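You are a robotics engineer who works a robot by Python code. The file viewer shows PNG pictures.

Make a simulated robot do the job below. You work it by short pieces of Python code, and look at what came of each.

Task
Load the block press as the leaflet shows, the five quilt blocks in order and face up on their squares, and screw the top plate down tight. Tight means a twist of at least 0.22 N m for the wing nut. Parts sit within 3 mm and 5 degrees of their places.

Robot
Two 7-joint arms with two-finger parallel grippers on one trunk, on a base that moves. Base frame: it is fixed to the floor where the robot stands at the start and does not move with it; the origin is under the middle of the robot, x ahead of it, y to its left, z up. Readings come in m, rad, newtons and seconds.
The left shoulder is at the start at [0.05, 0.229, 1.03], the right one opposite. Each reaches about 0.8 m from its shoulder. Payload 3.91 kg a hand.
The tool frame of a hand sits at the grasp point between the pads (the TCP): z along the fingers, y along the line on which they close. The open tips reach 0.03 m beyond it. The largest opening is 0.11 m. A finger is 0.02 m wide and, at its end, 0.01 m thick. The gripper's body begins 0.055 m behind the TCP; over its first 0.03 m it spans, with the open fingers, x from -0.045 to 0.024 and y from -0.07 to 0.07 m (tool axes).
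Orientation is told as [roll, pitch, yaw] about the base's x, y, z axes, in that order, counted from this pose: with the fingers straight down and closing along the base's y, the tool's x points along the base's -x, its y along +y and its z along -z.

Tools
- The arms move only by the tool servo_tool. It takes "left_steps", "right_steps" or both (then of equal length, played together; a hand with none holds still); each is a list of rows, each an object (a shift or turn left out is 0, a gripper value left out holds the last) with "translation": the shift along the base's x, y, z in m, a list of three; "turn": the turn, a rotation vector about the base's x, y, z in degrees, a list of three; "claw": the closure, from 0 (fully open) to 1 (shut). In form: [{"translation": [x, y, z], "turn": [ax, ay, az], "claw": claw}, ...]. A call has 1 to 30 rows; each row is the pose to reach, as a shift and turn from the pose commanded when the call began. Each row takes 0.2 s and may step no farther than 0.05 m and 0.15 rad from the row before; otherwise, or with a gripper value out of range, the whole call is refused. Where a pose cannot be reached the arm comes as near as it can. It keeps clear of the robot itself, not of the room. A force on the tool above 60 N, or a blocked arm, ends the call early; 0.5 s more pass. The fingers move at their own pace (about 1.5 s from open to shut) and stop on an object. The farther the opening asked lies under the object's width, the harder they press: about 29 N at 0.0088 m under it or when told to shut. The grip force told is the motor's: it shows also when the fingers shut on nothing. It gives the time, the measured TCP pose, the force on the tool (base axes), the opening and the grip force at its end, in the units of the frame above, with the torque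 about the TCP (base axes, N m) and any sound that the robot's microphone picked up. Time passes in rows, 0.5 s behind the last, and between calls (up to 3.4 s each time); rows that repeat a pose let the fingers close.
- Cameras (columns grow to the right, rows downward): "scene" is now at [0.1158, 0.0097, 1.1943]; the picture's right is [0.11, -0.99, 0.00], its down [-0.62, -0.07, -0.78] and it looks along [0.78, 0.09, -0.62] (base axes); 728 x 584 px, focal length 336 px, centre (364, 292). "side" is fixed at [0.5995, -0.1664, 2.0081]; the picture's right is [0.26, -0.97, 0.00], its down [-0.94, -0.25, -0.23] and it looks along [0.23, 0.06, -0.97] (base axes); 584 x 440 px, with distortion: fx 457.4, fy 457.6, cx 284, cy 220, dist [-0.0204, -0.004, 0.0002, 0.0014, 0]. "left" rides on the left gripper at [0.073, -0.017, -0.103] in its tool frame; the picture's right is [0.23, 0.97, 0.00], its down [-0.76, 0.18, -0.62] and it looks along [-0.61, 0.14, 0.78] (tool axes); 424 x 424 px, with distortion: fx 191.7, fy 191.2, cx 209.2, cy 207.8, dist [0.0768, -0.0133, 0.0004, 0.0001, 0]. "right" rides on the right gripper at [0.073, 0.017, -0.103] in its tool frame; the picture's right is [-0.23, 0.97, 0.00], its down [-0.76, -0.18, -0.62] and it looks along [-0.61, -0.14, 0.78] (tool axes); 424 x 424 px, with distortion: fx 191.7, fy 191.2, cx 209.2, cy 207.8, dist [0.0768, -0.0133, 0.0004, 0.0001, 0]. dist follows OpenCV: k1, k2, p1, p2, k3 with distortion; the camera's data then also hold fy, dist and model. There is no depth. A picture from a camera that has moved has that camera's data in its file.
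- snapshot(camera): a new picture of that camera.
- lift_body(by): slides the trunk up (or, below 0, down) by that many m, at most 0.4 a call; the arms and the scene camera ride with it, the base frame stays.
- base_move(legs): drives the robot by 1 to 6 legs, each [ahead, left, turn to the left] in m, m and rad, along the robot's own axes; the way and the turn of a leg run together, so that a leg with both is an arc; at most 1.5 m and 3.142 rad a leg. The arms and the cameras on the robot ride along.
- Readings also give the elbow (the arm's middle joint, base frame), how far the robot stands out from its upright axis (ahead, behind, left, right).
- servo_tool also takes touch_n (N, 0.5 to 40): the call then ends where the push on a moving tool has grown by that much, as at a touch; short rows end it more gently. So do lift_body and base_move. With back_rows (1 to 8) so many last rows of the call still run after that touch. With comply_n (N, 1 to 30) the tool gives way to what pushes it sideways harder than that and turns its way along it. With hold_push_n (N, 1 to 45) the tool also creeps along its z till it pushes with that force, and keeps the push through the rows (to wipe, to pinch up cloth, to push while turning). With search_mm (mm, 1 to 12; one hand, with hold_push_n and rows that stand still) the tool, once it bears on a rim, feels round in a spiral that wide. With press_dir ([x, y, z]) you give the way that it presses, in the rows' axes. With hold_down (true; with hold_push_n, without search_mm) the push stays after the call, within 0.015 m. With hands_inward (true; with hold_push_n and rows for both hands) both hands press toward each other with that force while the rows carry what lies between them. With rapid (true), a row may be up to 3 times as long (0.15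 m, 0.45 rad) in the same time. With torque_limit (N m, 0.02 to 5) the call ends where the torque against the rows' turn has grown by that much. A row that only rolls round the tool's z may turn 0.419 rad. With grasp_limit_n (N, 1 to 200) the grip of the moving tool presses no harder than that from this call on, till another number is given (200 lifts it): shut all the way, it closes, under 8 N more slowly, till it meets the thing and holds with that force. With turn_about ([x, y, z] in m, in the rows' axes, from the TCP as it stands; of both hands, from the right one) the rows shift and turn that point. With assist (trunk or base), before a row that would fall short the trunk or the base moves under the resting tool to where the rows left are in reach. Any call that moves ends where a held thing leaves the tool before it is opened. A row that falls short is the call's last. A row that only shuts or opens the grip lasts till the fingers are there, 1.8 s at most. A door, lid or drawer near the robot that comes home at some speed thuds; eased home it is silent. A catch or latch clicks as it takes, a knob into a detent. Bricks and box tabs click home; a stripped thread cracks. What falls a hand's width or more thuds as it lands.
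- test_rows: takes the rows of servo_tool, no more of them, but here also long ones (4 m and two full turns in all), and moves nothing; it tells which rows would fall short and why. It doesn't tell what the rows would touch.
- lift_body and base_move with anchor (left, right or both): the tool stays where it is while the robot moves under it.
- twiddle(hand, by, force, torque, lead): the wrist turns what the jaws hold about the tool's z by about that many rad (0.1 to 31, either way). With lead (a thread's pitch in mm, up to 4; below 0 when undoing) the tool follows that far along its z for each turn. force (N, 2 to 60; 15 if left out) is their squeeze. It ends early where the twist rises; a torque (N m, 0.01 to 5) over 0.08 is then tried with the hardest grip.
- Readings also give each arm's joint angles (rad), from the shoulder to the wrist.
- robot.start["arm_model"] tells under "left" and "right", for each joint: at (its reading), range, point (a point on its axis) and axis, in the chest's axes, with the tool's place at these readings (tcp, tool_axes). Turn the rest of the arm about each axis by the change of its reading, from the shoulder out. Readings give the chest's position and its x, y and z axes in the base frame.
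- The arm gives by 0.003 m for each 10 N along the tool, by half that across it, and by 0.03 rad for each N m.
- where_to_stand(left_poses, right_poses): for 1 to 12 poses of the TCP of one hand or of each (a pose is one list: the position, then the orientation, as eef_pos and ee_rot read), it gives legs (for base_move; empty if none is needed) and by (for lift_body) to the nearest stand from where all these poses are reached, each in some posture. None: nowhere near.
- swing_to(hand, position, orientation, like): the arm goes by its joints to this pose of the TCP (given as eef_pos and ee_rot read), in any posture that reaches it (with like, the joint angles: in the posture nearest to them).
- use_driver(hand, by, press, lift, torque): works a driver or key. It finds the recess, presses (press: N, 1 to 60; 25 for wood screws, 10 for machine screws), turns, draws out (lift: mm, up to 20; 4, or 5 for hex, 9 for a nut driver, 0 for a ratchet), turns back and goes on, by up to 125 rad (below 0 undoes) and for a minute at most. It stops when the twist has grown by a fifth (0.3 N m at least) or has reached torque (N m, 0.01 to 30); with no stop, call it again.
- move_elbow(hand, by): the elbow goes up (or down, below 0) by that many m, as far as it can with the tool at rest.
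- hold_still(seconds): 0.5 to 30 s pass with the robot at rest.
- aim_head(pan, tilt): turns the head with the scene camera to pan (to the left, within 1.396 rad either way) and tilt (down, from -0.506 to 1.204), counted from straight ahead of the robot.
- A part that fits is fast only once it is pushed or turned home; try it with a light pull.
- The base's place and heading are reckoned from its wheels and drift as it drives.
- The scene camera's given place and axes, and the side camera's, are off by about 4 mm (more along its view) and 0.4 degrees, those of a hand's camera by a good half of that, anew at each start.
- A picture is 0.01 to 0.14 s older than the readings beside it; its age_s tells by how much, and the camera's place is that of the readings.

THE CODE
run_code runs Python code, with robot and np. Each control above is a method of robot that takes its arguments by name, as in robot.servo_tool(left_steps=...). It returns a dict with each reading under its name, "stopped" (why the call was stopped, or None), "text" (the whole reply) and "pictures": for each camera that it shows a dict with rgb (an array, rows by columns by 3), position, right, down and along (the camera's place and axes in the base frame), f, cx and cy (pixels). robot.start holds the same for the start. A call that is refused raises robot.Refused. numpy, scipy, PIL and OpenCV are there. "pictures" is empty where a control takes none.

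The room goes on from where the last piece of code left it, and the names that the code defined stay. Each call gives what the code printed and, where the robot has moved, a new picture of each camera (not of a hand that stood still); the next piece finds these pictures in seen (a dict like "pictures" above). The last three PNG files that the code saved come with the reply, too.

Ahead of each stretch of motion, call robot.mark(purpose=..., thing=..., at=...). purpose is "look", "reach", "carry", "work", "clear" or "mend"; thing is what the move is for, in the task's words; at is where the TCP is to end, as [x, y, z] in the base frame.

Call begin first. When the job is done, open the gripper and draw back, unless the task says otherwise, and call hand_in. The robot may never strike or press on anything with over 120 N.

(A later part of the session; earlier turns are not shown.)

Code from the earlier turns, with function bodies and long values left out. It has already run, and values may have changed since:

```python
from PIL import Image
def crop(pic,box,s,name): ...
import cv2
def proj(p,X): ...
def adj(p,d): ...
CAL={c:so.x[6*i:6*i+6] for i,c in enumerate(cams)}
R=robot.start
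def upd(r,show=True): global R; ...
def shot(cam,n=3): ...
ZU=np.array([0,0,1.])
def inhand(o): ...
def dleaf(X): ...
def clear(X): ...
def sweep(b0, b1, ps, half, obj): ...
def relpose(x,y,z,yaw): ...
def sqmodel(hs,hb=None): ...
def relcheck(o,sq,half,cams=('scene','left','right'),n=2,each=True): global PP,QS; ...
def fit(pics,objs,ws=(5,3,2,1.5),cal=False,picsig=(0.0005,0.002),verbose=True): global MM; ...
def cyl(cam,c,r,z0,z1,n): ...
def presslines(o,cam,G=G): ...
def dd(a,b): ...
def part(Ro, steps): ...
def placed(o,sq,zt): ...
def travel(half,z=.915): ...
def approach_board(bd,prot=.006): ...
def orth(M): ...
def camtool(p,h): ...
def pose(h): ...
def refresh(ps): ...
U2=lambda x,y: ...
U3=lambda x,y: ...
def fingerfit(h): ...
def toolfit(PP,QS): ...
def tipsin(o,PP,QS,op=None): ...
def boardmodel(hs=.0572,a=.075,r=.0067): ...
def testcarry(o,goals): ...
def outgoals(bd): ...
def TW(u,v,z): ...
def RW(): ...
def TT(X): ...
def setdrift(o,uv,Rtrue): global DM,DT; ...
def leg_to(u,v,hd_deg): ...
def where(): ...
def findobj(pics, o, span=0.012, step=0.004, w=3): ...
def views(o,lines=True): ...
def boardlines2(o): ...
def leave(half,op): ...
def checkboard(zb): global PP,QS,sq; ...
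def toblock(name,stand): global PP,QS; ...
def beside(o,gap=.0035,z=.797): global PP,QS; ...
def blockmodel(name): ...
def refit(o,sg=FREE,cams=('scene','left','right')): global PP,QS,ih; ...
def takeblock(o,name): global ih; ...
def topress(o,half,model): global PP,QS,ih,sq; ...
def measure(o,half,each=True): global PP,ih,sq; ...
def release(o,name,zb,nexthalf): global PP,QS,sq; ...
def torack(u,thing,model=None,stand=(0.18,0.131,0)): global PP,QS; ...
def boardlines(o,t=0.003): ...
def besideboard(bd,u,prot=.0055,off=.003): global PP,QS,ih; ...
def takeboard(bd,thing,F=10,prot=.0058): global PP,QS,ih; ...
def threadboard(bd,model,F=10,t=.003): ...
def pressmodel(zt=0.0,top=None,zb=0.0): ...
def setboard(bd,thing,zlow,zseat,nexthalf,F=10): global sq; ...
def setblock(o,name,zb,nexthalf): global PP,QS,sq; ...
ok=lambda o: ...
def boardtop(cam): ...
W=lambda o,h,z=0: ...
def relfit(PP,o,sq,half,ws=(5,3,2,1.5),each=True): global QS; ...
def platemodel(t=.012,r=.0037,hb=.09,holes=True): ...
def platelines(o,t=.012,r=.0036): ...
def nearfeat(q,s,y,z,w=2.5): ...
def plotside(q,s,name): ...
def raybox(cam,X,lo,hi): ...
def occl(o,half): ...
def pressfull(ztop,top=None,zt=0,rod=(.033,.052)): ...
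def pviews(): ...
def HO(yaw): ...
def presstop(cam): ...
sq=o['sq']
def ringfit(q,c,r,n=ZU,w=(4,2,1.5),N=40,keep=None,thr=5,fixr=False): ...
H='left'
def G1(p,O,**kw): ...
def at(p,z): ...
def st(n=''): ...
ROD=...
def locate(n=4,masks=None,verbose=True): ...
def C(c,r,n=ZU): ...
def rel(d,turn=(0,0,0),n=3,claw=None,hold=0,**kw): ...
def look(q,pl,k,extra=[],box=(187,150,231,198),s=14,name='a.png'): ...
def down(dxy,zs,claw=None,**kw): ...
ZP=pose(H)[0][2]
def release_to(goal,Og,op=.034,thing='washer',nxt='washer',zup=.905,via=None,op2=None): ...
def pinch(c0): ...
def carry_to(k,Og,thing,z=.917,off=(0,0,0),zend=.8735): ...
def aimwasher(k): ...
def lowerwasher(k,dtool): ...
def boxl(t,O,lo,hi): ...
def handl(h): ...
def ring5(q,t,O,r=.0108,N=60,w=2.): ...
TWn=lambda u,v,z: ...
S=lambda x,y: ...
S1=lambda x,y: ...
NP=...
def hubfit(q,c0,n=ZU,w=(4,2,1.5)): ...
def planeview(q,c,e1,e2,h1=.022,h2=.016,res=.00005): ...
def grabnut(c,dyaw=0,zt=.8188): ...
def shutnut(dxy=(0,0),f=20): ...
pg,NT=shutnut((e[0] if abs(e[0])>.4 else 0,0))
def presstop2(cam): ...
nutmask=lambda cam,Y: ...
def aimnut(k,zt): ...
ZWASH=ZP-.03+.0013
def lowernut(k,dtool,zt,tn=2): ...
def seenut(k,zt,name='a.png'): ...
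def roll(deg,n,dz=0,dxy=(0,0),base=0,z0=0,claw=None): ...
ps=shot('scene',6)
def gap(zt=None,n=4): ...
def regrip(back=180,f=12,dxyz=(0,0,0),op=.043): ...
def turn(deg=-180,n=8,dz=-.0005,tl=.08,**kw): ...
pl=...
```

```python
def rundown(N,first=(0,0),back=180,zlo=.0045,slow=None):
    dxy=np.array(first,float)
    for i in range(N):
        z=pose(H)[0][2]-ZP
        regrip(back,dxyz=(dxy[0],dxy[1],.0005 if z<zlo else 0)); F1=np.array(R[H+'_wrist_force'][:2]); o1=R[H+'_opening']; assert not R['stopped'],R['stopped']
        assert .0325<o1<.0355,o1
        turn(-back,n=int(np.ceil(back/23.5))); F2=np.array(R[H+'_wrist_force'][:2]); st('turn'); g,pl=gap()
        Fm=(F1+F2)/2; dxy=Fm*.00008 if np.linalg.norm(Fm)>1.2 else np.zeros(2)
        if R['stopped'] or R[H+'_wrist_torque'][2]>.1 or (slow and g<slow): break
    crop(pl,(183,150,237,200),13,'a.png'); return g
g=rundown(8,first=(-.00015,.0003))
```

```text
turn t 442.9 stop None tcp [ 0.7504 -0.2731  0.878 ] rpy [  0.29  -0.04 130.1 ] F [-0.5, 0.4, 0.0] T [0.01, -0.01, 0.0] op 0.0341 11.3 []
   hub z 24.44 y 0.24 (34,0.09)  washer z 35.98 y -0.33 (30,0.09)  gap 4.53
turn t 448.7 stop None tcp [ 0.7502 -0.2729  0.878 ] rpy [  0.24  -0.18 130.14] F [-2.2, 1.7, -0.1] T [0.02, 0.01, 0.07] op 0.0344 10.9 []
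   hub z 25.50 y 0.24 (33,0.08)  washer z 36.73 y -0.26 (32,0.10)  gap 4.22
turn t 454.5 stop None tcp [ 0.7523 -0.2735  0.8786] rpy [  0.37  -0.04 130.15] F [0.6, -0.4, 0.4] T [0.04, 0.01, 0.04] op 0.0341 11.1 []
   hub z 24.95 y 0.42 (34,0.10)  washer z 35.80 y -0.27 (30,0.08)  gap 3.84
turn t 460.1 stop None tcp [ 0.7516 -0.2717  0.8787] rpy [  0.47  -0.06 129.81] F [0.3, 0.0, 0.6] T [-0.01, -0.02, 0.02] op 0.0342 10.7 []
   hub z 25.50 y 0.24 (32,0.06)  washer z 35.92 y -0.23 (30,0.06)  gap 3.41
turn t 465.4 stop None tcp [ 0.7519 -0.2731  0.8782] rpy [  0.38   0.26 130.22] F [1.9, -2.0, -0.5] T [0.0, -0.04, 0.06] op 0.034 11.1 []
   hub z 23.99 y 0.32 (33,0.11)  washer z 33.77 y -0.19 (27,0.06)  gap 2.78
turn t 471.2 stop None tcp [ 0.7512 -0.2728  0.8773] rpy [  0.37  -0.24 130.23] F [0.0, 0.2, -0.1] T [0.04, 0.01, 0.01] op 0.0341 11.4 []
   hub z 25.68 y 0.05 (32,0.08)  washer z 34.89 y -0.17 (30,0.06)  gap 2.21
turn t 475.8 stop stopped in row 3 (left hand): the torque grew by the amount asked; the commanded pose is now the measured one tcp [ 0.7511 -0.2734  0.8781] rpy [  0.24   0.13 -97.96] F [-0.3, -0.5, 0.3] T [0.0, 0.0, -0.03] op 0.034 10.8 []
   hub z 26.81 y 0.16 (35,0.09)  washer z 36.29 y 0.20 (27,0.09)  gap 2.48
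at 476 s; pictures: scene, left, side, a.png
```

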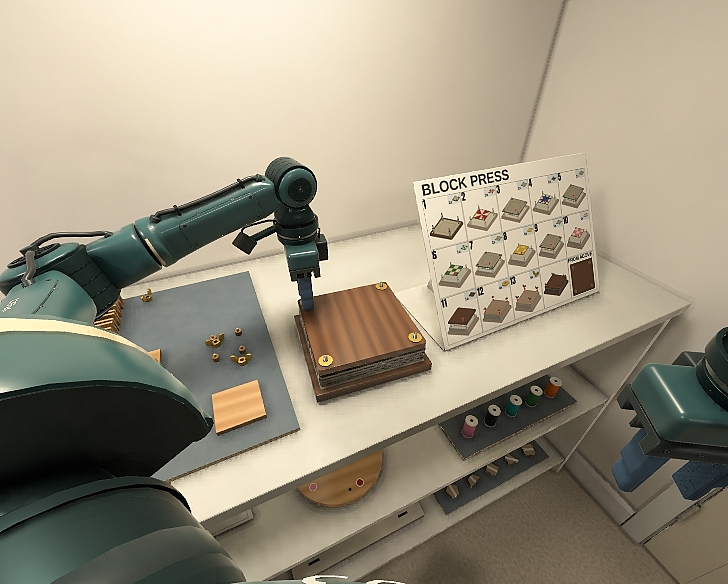

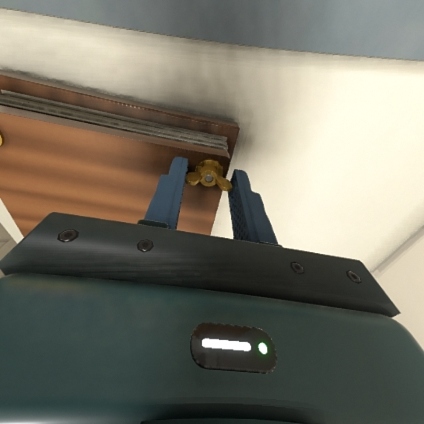

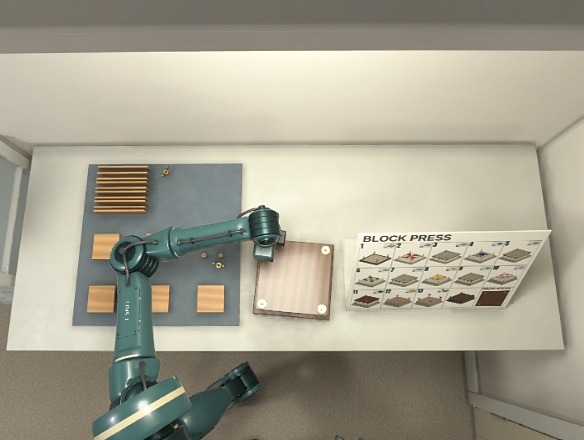

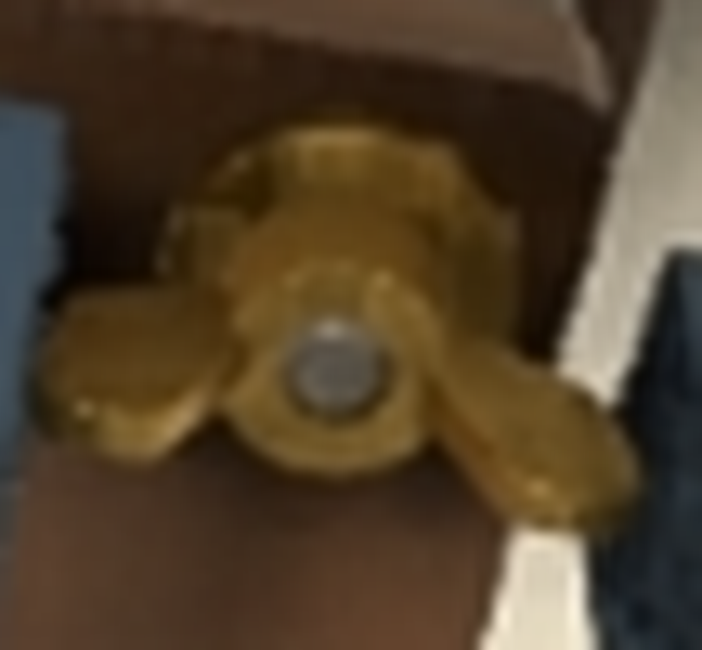

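```python
turn(-132,n=12,dz=-.0004,tl=.12); st('turn'); g,pl=gap(); crop(pl,(183,150,237,200),13,'a.png'); print(R['text'])
```

```text
turn t 477.4 stop stopped in row 4 (left hand): the torque grew by the amount asked; the commanded pose is now the measured one tcp [ 0.7511 -0.2739  0.8781] rpy [   0.21    0.07 -127.51] F [-0.1, -0.2, 0.4] T [-0.01, -0.03, -0.1] op 0.034 10.9 []
   hub z 26.83 y 0.45 (34,0.11)  washer z 36.49 y 0.31 (29,0.17)  gap 2.65
clock: 477.4
left_eef_pos: [0.7753, -0.1139, 0.8787]
left_ee_rot: [0.004, 0.002, -2.035]
left_wrist_force: [-0.1, -0.2, 0.4]
left_wrist_torque: [-0.01, -0.03, -0.1]
left_opening: 0.034
left_grasp_force: 10.9
left_joint angles: [0.899, 1.203, -0.75, 1.707, 1.363, -1.775, -0.791]
left_elbow: [0.6596, 0.1586, 1.0113]
right_eef_pos: [0.3479, -0.3816, 0.9515]
right_ee_rot: [-0.017, -0.027, -0.377]
right_wrist_force: [0.1, 0.4, 0.0]
right_wrist_torque: [0.0, 0.0, 0.02]
right_opening: 0.0401
right_grasp_force: 0.0
right_joint angles: [1.623, 0.546, -1.407, 2.07, 1.672, -1.717, 1.052]
right_elbow: [0.1026, -0.5488, 1.0954]
left joints allow a turn about the tool's z of: [2.094, -3.84]
trunk travel left (down, up): [-0.297, 0.206]
robot x, y, heading: [0.1695, -0.0612, -0.86]
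stands out: [0.498, 0.295, 0.58, 0.434]
chest position: [0.1724, -0.0591, 1.0771]
chest axes: [[0.654, -0.7565, 0.0], [0.7565, 0.654, 0.0], [0.0, 0.0, 1.0]]
head pan, tilt: [0.618, 0.648]
stopped in row 4 (left hand): the torque grew by the amount asked; the commanded pose is now the measured one
at 477 s; pictures: scene, left, side, a.png
```

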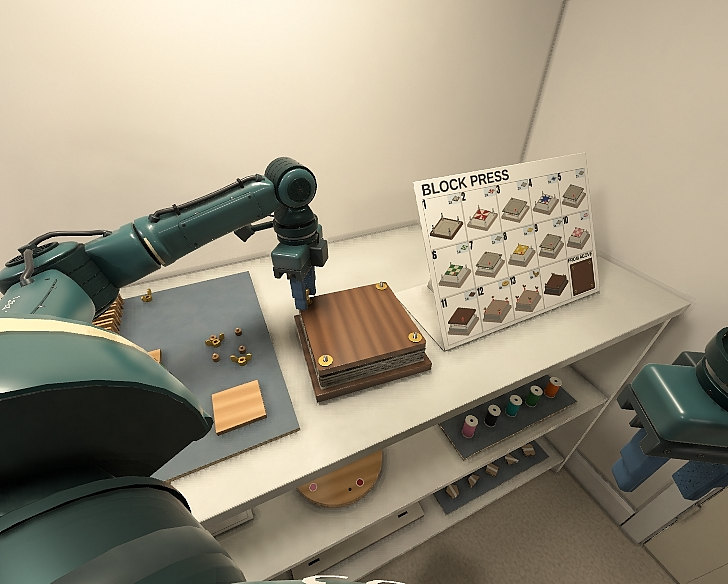

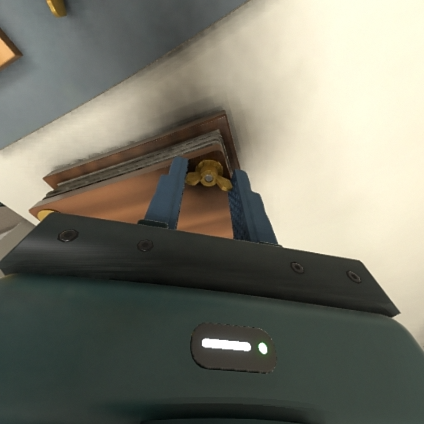

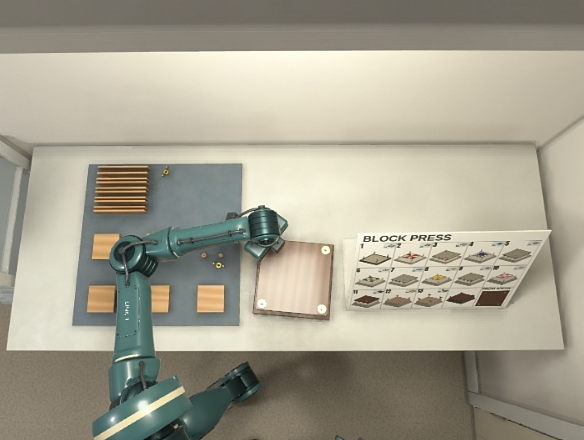

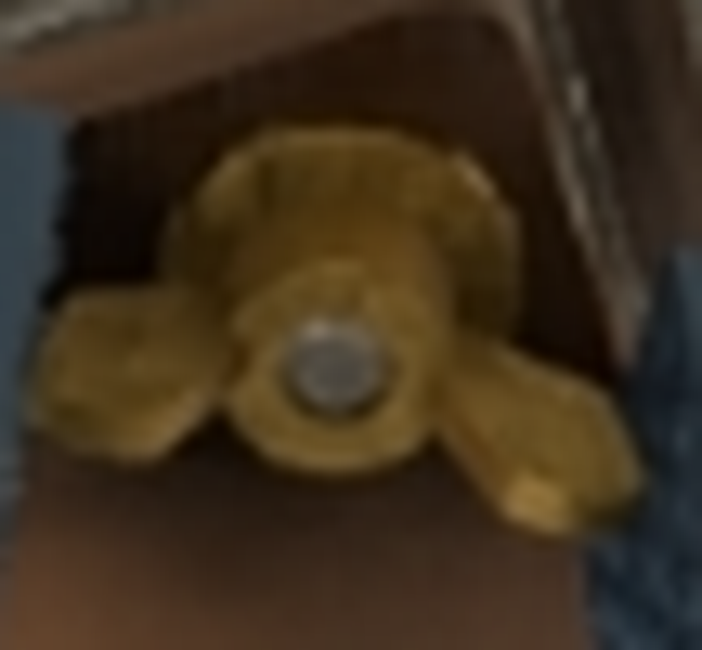

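```python
def checkpress(cams=('scene','left'),name='a.png',upd_=False):
    P=[shot(c,6) for c in cams]
    a=dict(sq,model=pressfull(.042,None,rod=(.047,.053)),sig=np.array([.003,.003,.001,.002,.002,.02]),mask=None)
    b=dict(model=platemodel(holes=False),c=sq['c']+sq['R']@[0,0,.042],R=sq['R'],sig=np.array([.003,.003,.003,.03,.03,.02]))
    o,_,Q=fit(P,{'base':a,'plate':b},picsig=(.0007,.0015),ws=(3,2,1.5))
    print('base vs start',dd(o['base'],sq),'plate vs base',dd(o['plate'],o['base']))
    crop(P[0],(270,250,460,420),5.5,name); return o,P,Q
o,P,Q=checkpress()
```

```text
fit: s/base:98@0.13 s/plate:75@0.10 l/base:25@0.11 l/plate:19@0.07
base vs start (array([-0.1,  0.4, -0.4]), array([ 0.01, -0.08, -0.35])) plate vs base (array([ 1.2, -0.2, 41.2]), array([1.48, 0.42, 0.62]))
at 477 s; pictures: a.png
```

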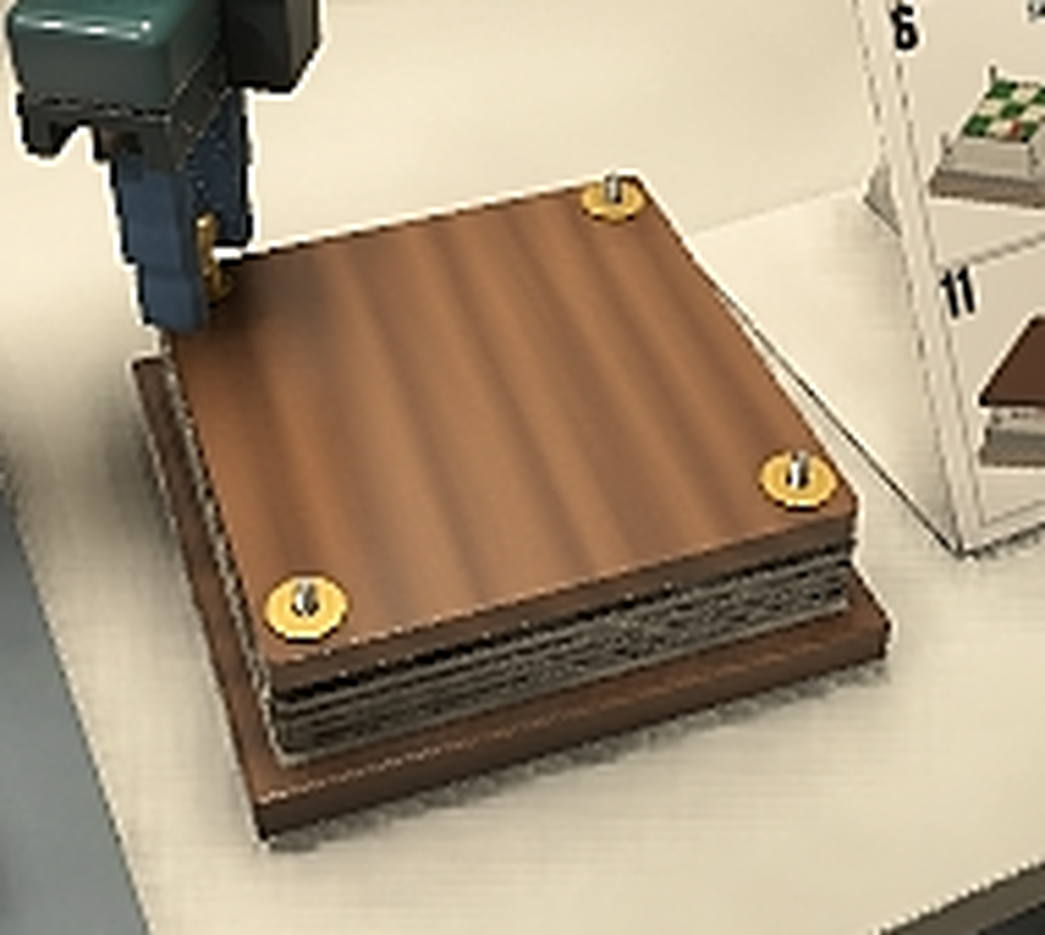

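```python
def postviews(pics,name='a.png',keys=('fl','fr','br')):
    rows=[]
    for p in pics:
        a=dict(sq,model=pressfull(.042,None,rod=(.047,.053)),sig=np.array([1e-5]*6),mask=None)
        _,_,Q=fit([p],{'b':a},picsig=(.001,.002),ws=(3,2,1.5),verbose=False); q=Q[0]; ims=[]
        for k in keys:
            uv=proj(q,ROD[k]-ZU*.008); g=np.arange(-14,14,1/16); X,Y=np.meshgrid(g+uv[0],g+uv[1])
            ims.append(cv2.remap(p['rgb'],X.astype(np.float32),Y.astype(np.float32),cv2.INTER_CUBIC))
            w,r,n,e=ringfit(dict(q,hands={}),ROD[k]-ZU*.0114,.0108,w=(2,1.5),fixr=True); print(k,((w-ROD[k])@sq['R']*1000).round(2),n,round(e,2),end=' | ')
        print(); rows.append(np.hstack(ims))
    Image.fromarray(np.vstack(rows)).save(name)
postviews([ps,P[0]])
```

```text
fl [ -0.65   2.67 -11.41] 40 0.14 | fr [  1.38   2.18 -11.41] 34 0.17 | br [  0.98   3.1  -11.41] 30 0.3 | 
fl [ -0.59   2.64 -11.41] 40 0.11 | fr [  1.32   2.15 -11.41] 35 0.15 | br [  1.09   2.85 -11.41] 29 0.15 |
at 477 s; pictures: a.png
```

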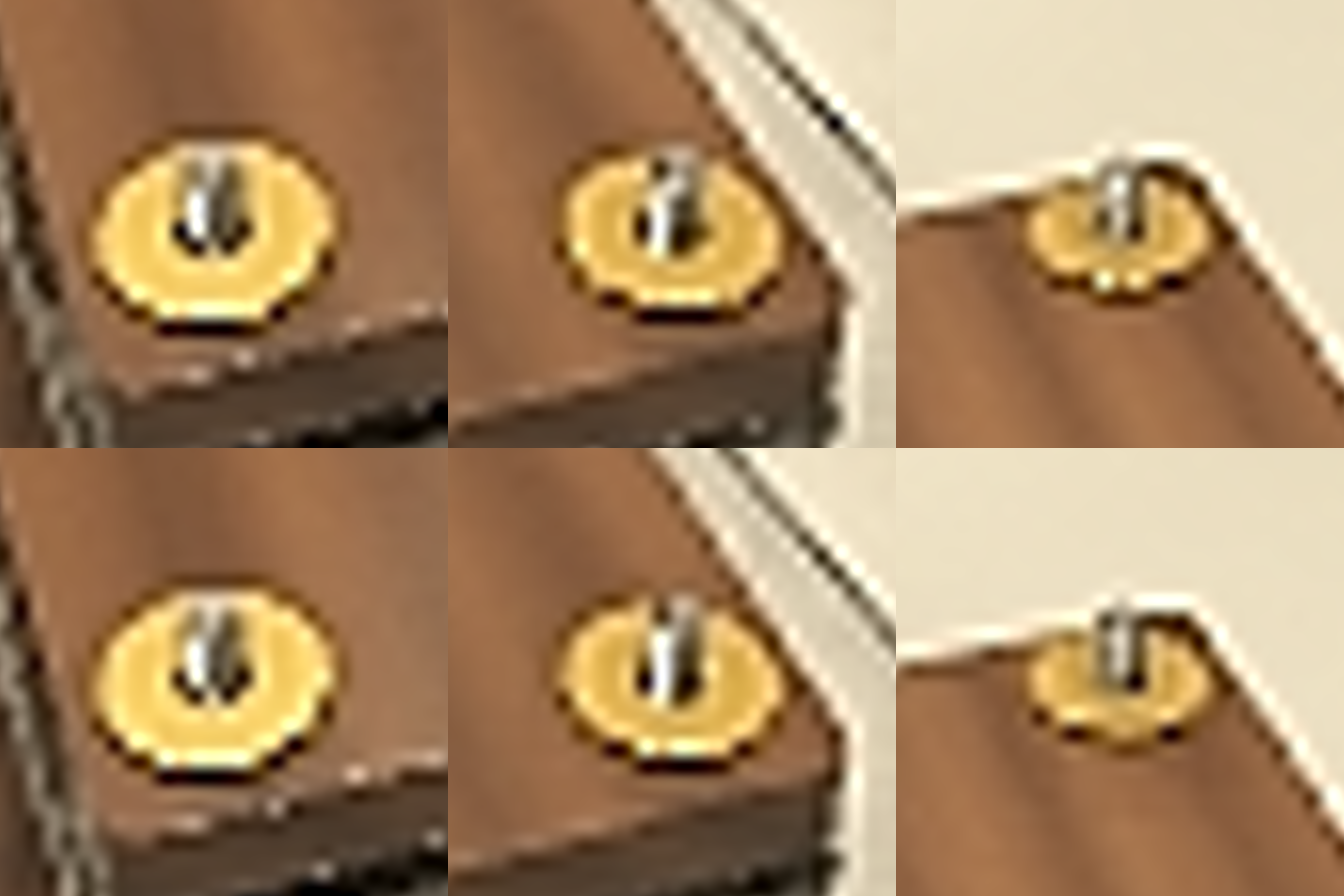

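```python
def tq(n=8):
    T=np.array([robot.snapshot(camera='side')[H+'_wrist_torque'] for i in range(n)]); return T.mean(0).round(3),T.std(0).round(3)
print(tq())
robot.mark(purpose='work',thing='first wing nut: tighten',at=[float(x) for x in pose(H)[0]])
upd(robot.servo_tool(left_steps=[{'claw':1.,'turn':[0,0,-1.]},{'turn':[0,0,-1.]}],grasp_limit_n=200),False); st('grip'); print(tq())
```

```text
Traceback (most recent call last):
  File "code130", line 4, in <module>
    print(tq())
          ~~^^
  File "code130", line 3, in tq
    T=np.array([robot.snapshot(camera='side')[H+'_wrist_torque'] for i in range(n)]); return T.mean(0).round(3),T.std(0).round(3)
                ~~~~~~~~~~~~~~~~~~~~~~~~~~~~~^^^^^^^^^^^^^^^^^^^
KeyError: 'left_wrist_torque'
at 477 s; pictures: none, as the robot has not moved
```

```python
robot.mark(purpose='work',thing='first wing nut: tighten',at=[float(x) for x in pose(H)[0]])
upd(robot.servo_tool(left_steps=[{'claw':1.,'turn':[0,0,-.5]},{'turn':[0,0,-.5]}],grasp_limit_n=200),False); st('grip')
```

```text
grip t 477.8 stop None tcp [ 0.7504 -0.273   0.8788] rpy [   0.29    0.03 -127.77] F [-0.9, -0.4, -0.4] T [0.01, -0.01, 0.13] op 0.0336 28.2 []
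at 478 s; pictures: scene, side
```

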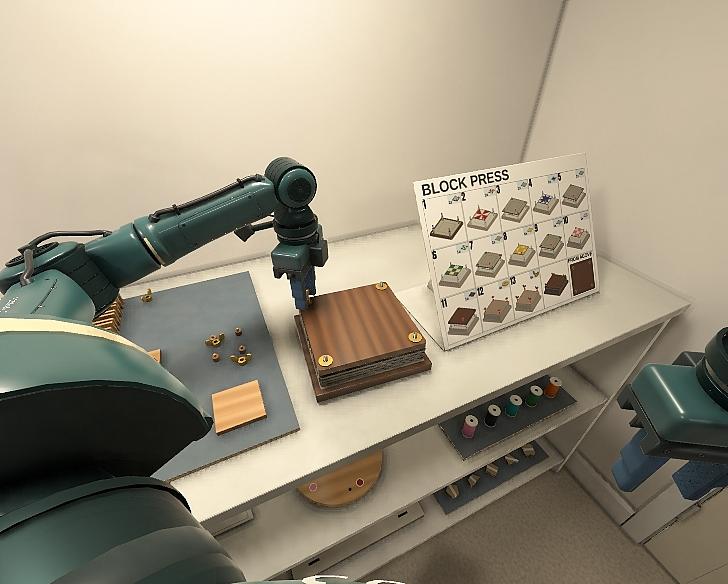

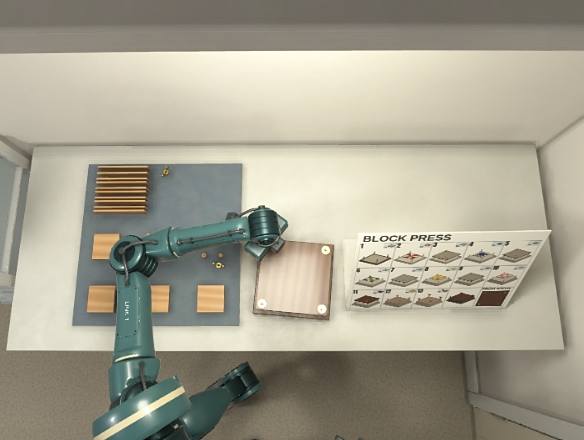

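```python
def tighten(goal=.31,step=15,nmax=8):
    for i in range(nmax):
        T=R[H+'_wrist_torque'][2]
        if T>=goal: break
        turn(-step,n=max(2,int(round(step/4))),dz=0,tl=float(max(.1,.45-T))); st('tight')
        if R['stopped']: break
tighten(nmax=3)
pl=shot(H,4); crop(pl,(183,150,237,200),13,'a.png')
```

```text
tight t 479.0 stop None tcp [ 0.7502 -0.2735  0.878 ] rpy [   0.23    0.04 -142.61] F [0.4, 0.1, -0.7] T [0.02, -0.03, 0.15] op 0.0336 27.4 []
tight t 480.1 stop None tcp [ 0.7505 -0.2735  0.8781] rpy [   0.26    0.15 -157.64] F [0.2, -0.6, -0.2] T [0.02, 0.0, 0.15] op 0.0336 27.7 []
tight t 481.3 stop None tcp [ 0.75   -0.2722  0.8788] rpy [   0.13   -0.01 -172.63] F [0.3, -0.7, 0.5] T [0.01, -0.02, 0.15] op 0.0336 27.5 []
at 481 s; pictures: scene, left, side, a.png
```

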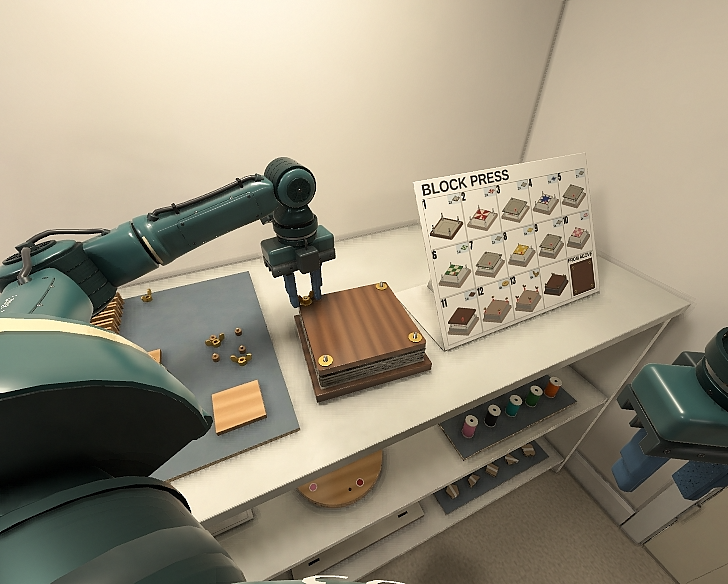

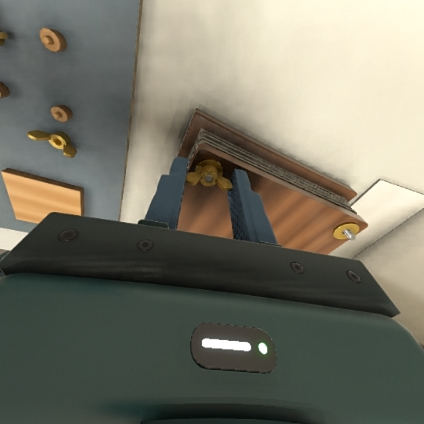

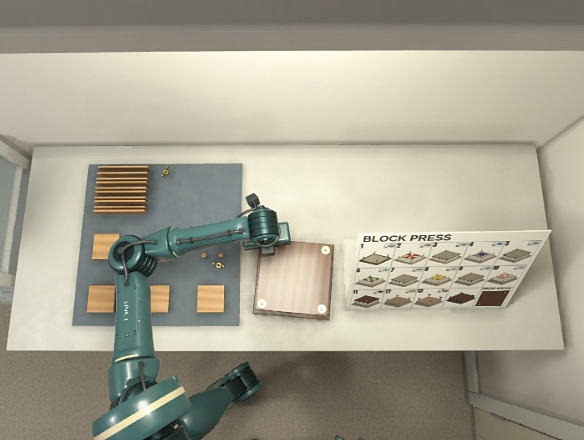

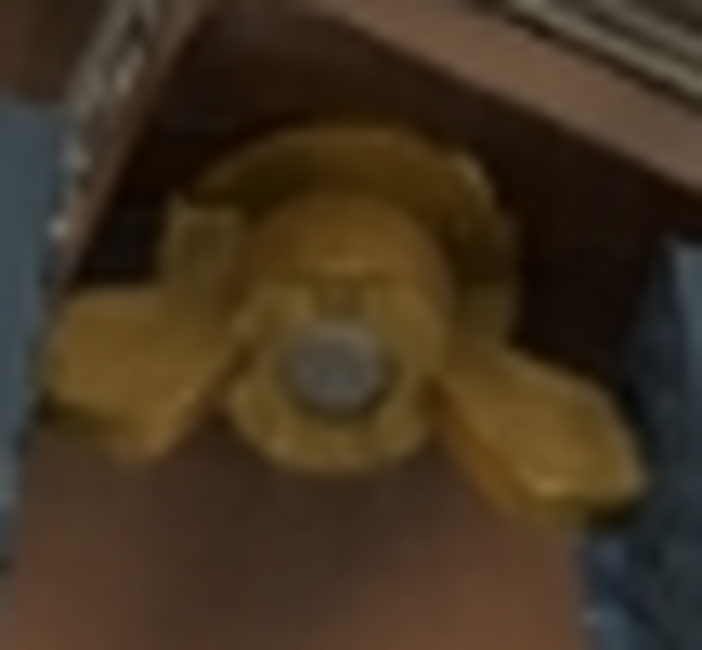

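```python
turn(-57,n=8,dz=-.0002,tl=.18); st('tight')
pl=shot(H,4); crop(pl,(183,150,237,200),13,'b.png'); postviews([shot('scene',6)])
```

```text
tight t 484.8 stop None tcp [ 0.7511 -0.2731  0.8776] rpy [  0.09  -0.08 130.44] F [0.3, 1.3, -0.1] T [-0.04, 0.0, 0.28] op 0.0336 27.9 []
fl [ -0.72   2.64 -11.41] 40 0.14 | fr [  1.31   2.17 -11.41] 37 0.16 | br [  1.5    3.37 -11.41] 32 0.3 |
at 485 s; pictures: scene, left, side, b.png, a.png
```

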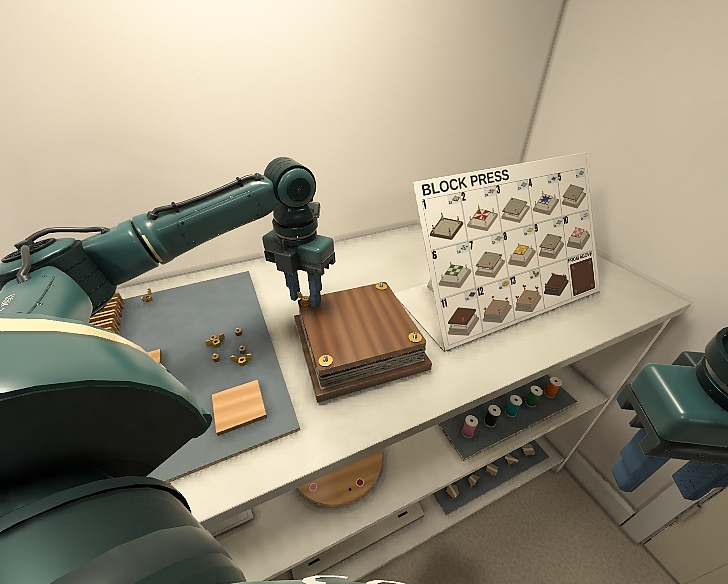

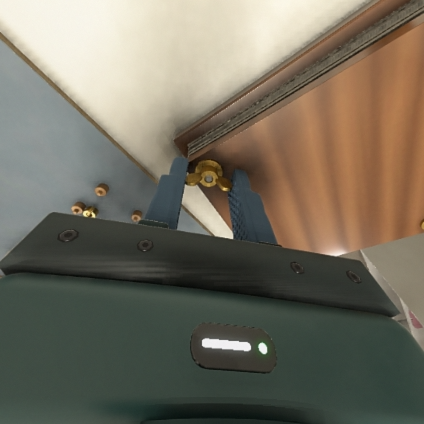

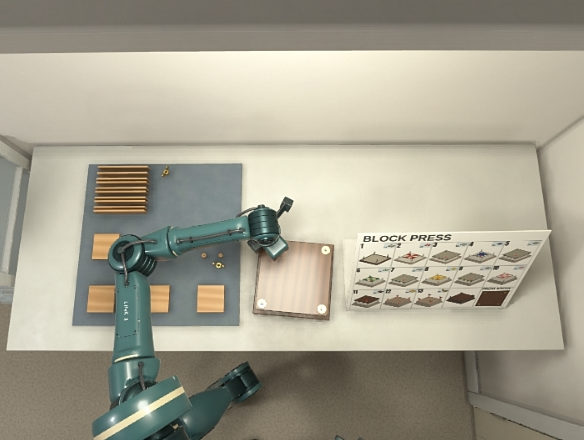

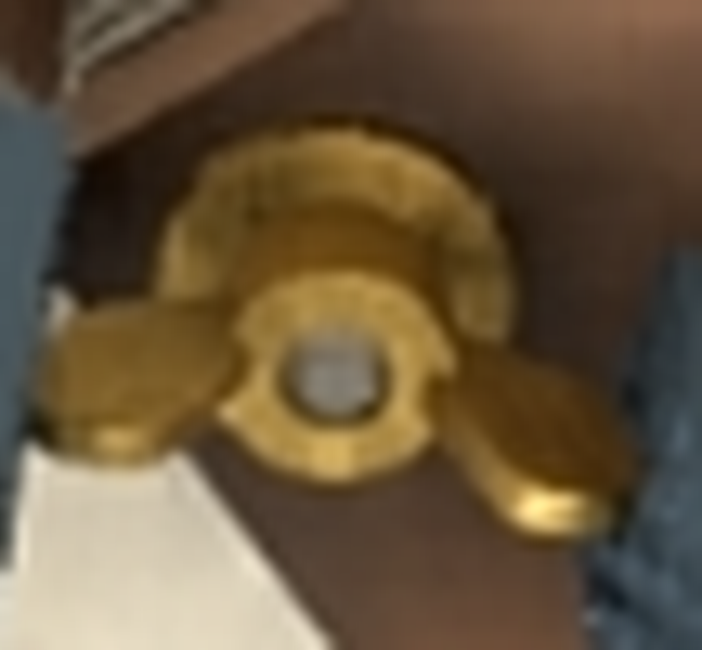

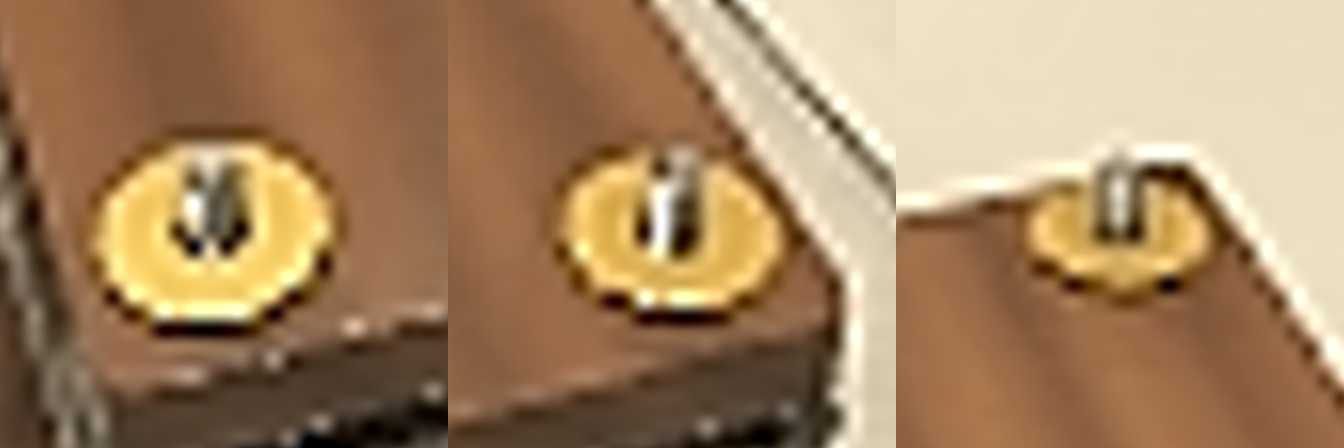

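```python
turn(-20,n=4,dz=0,tl=.14); st('tight'); print(R['left_joint angles'])
```

```text
tight t 486.3 stop None tcp [ 0.7518 -0.2737  0.8776] rpy [  0.22   0.02 110.11] F [0.0, 2.7, 0.6] T [0.0, -0.01, 0.01] op 0.0326 24.0 []
[0.935, 1.216, -0.803, 1.702, 1.386, -1.756, -2.925]
at 486 s; pictures: scene, left, side
```

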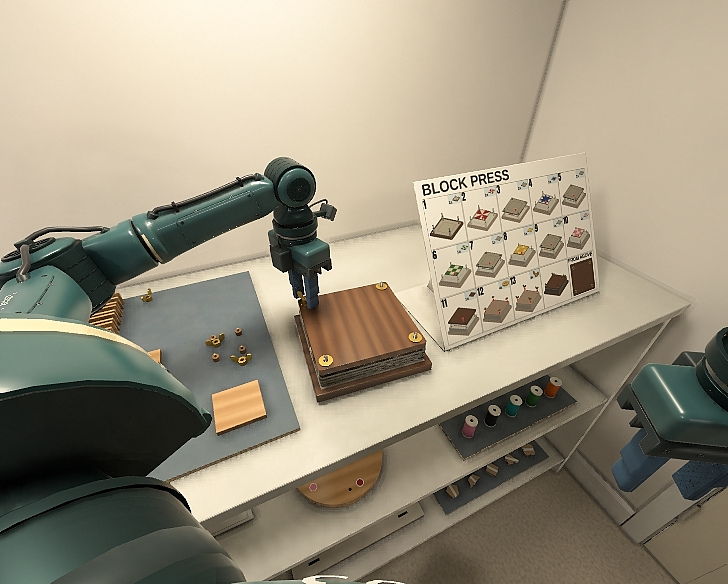

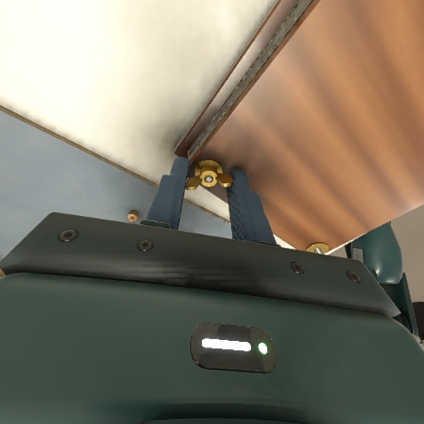

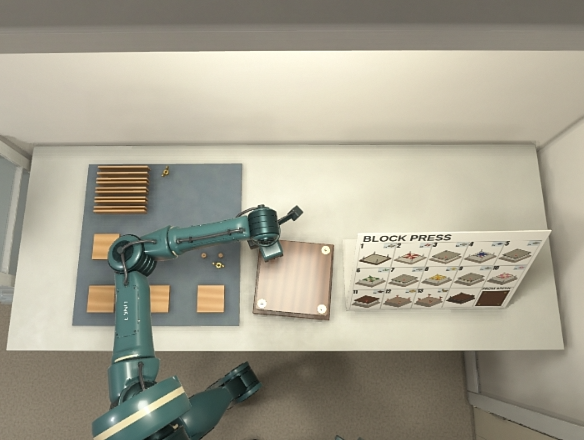

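```python
print(R['text'].split('\n')[-3:])
pl2=shot(H,6); q=adj(pl2,CAL[H]); t,O=pose(H)
Image.fromarray(np.hstack([np.array(crop(pl,(183,150,237,200),13,'a.png')),np.array(crop(pl2,(183,150,237,200),13,'a.png'))])).save('a.png')
g,_=gap(); c=t+O@[-.0002,.0003,gap.zh]
Image.fromarray(planeview(q,c+ZU*.010,O[:,1],O[:,0],h2=.014)).save('b.png')
```

```text
['chest position: [0.1725, -0.0589, 1.0771]', 'chest axes: [[0.6541, -0.7564, 0.0002], [0.7564, 0.6541, -0.0002], [0.0, 0.0003, 1.0]]', 'head pan, tilt: [0.618, 0.648]']
   hub z 26.21 y 0.46 (32,0.05)  washer z 35.31 y -0.32 (28,0.08)  gap 2.10
at 486 s; pictures: a.png, b.png
```

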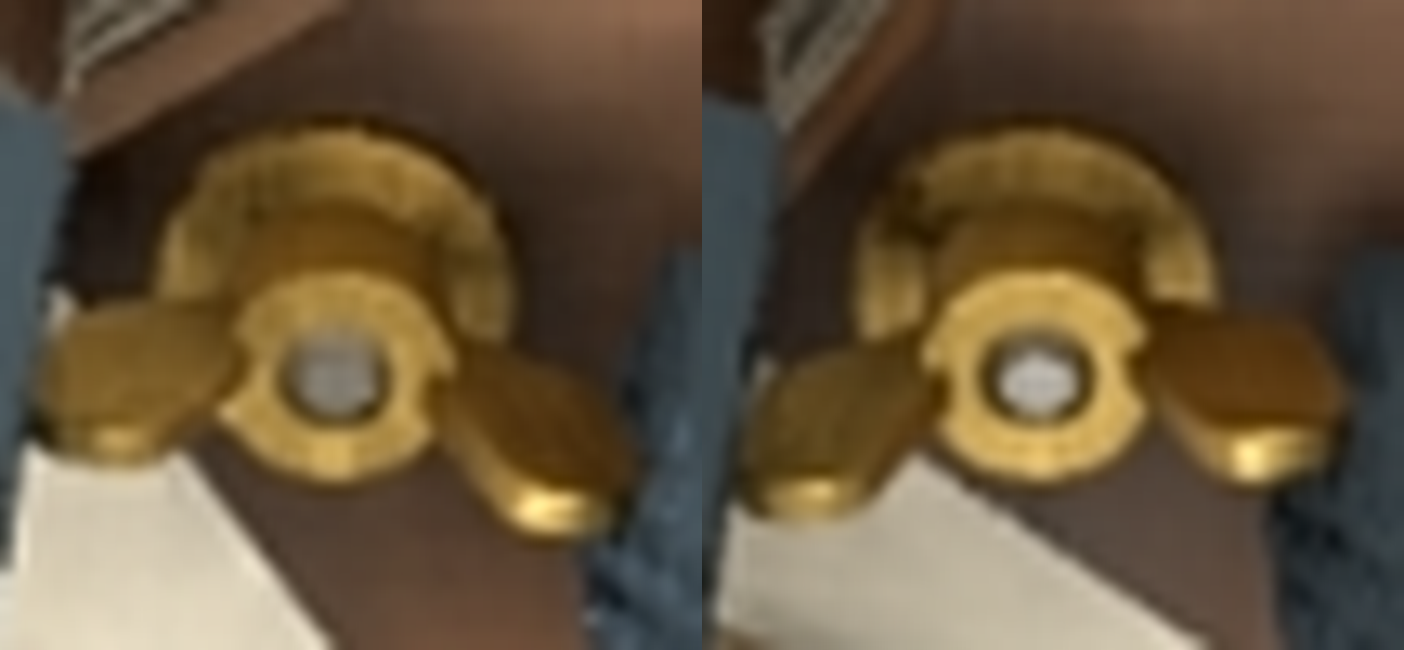

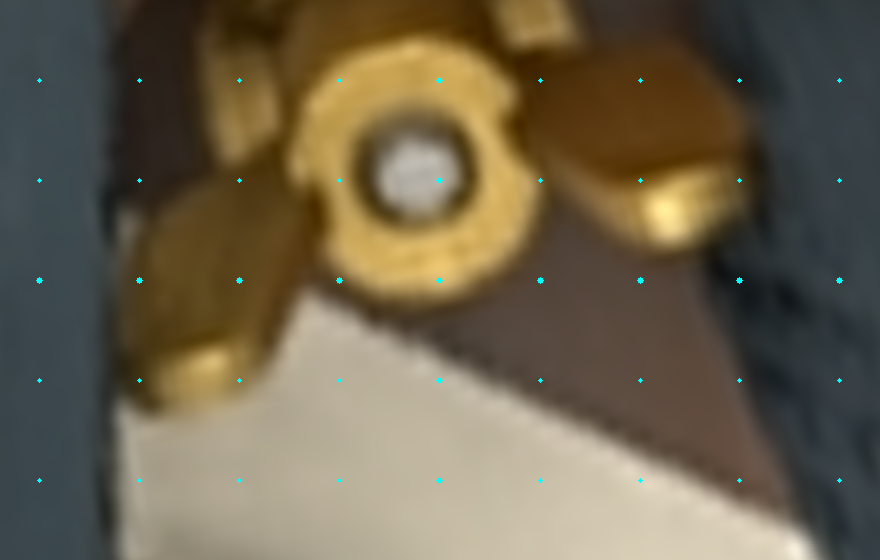

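```python
regrip(back=87,f=200); st('hub grip')
pl=shot(H,4); a=np.array(crop(pl,(183,150,237,200),13,'a.png'))
T=R[H+'_wrist_torque'][2]
turn(-20,n=6,dz=0,tl=float(max(.1,.42-T))); st('tight')
pl=shot(H,4); Image.fromarray(np.hstack([a,np.array(crop(pl,(183,150,237,200),13,'a.png'))])).save('a.png')
```

```text
hub grip t 488.9 stop None tcp [ 0.7508 -0.2741  0.878 ] rpy [   0.26   -0.02 -162.86] F [-1.4, -0.1, -0.7] T [0.1, 0.0, -0.03] op 0.0122 29.1 []
tight t 491.2 stop None tcp [ 0.7506 -0.2741  0.8783] rpy [ -0.04  -0.19 178.04] F [-0.7, -0.7, 0.1] T [0.01, 0.02, 0.32] op 0.0122 28.3 []
at 491 s; pictures: scene, left, side, a.png
```

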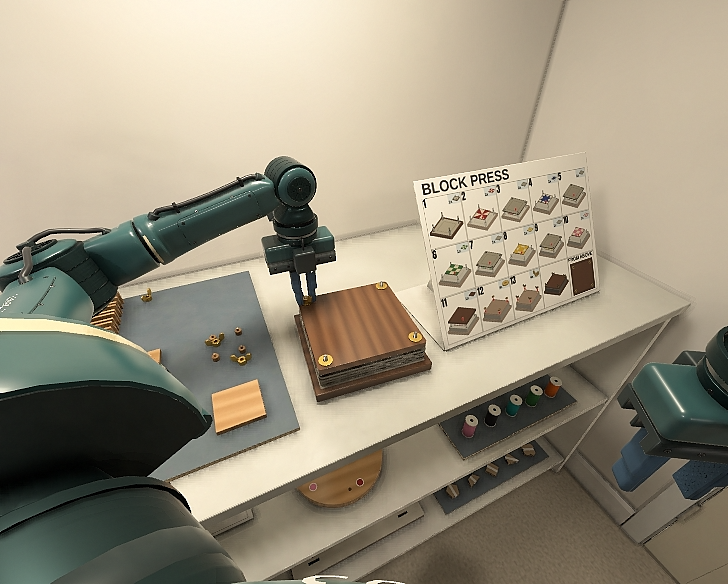

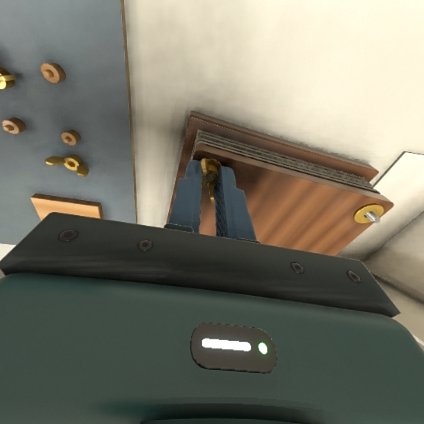

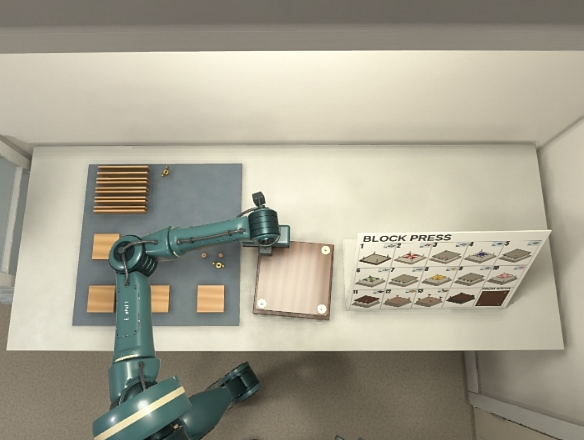

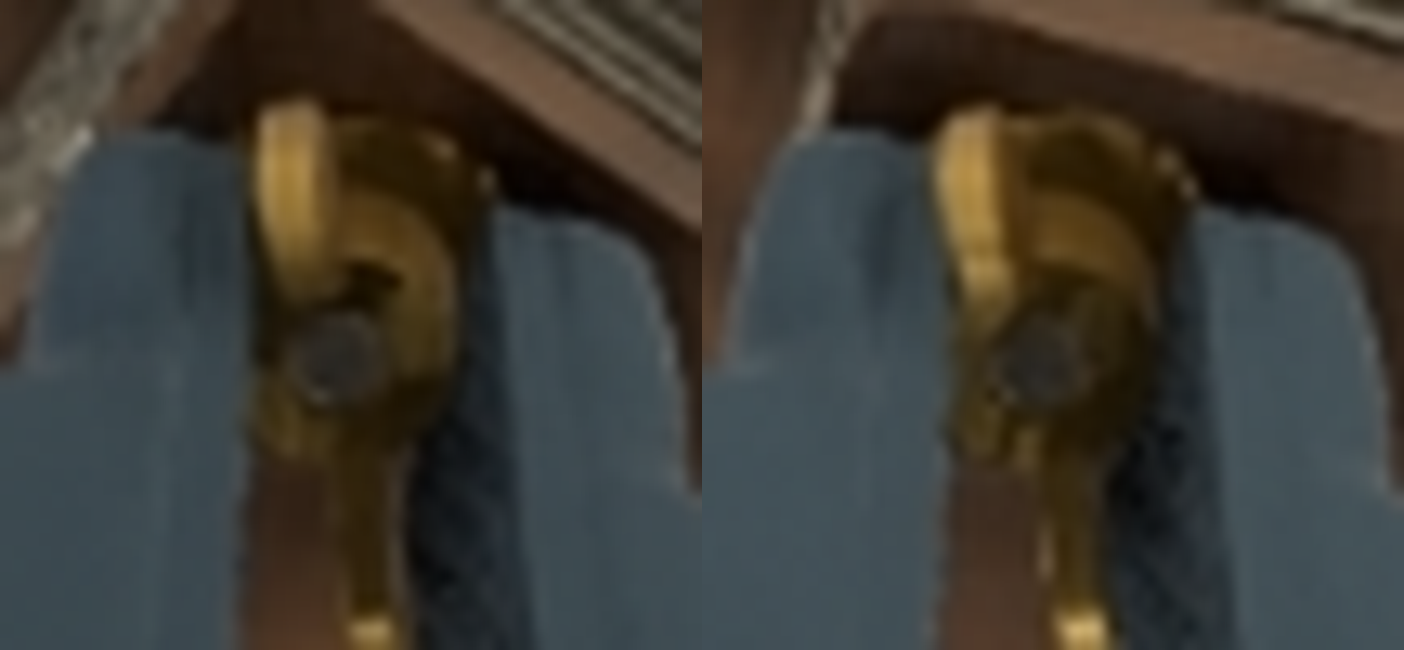

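```python
TIGHT={'bl':.32}
pic=release_to(at(NP['n4'][0],.843),HO(NP['n4'][1]),op=.03,thing='first wing nut',nxt='second wing nut',op2=.046,zup=.912)
def sightnut(k):
    pl=shot(H,8); q=adj(pl,CAL[H]); t,O=pose(H); c=hubfit(q,NP[k][0]); print('   in tool',((c-t)@O*1000).round(2),TT(c).round(4))
    Image.fromarray(planeview(q,c+ZU*.010,O[:,1],O[:,0],h1=.04,h2=.024,res=.00008)).save('b.png'); return c
c=sightnut('n4'); crop(pic,(170,125,250,205),8,'a.png')
```

```text
miss left [-1.7  2.5 -0.3] [ 0.27 -0.02  0.08]
over t 499.4 stop None tcp [ 0.7037 -0.138   0.8427] rpy [  0.26   0.07 -15.32] F [0.9, 1.0, 0.0] T [0.0, -0.02, -0.01] op 0.0462 0.0 []
   hub r 6.96 34 0.03 hole r 3.25 24 0.05 apart 0.06
   in tool [-1.92 -0.89 48.68] [ 0.7053 -0.1391  0.794 ]
at 499 s; pictures: scene, left, side, b.png, a.png
```

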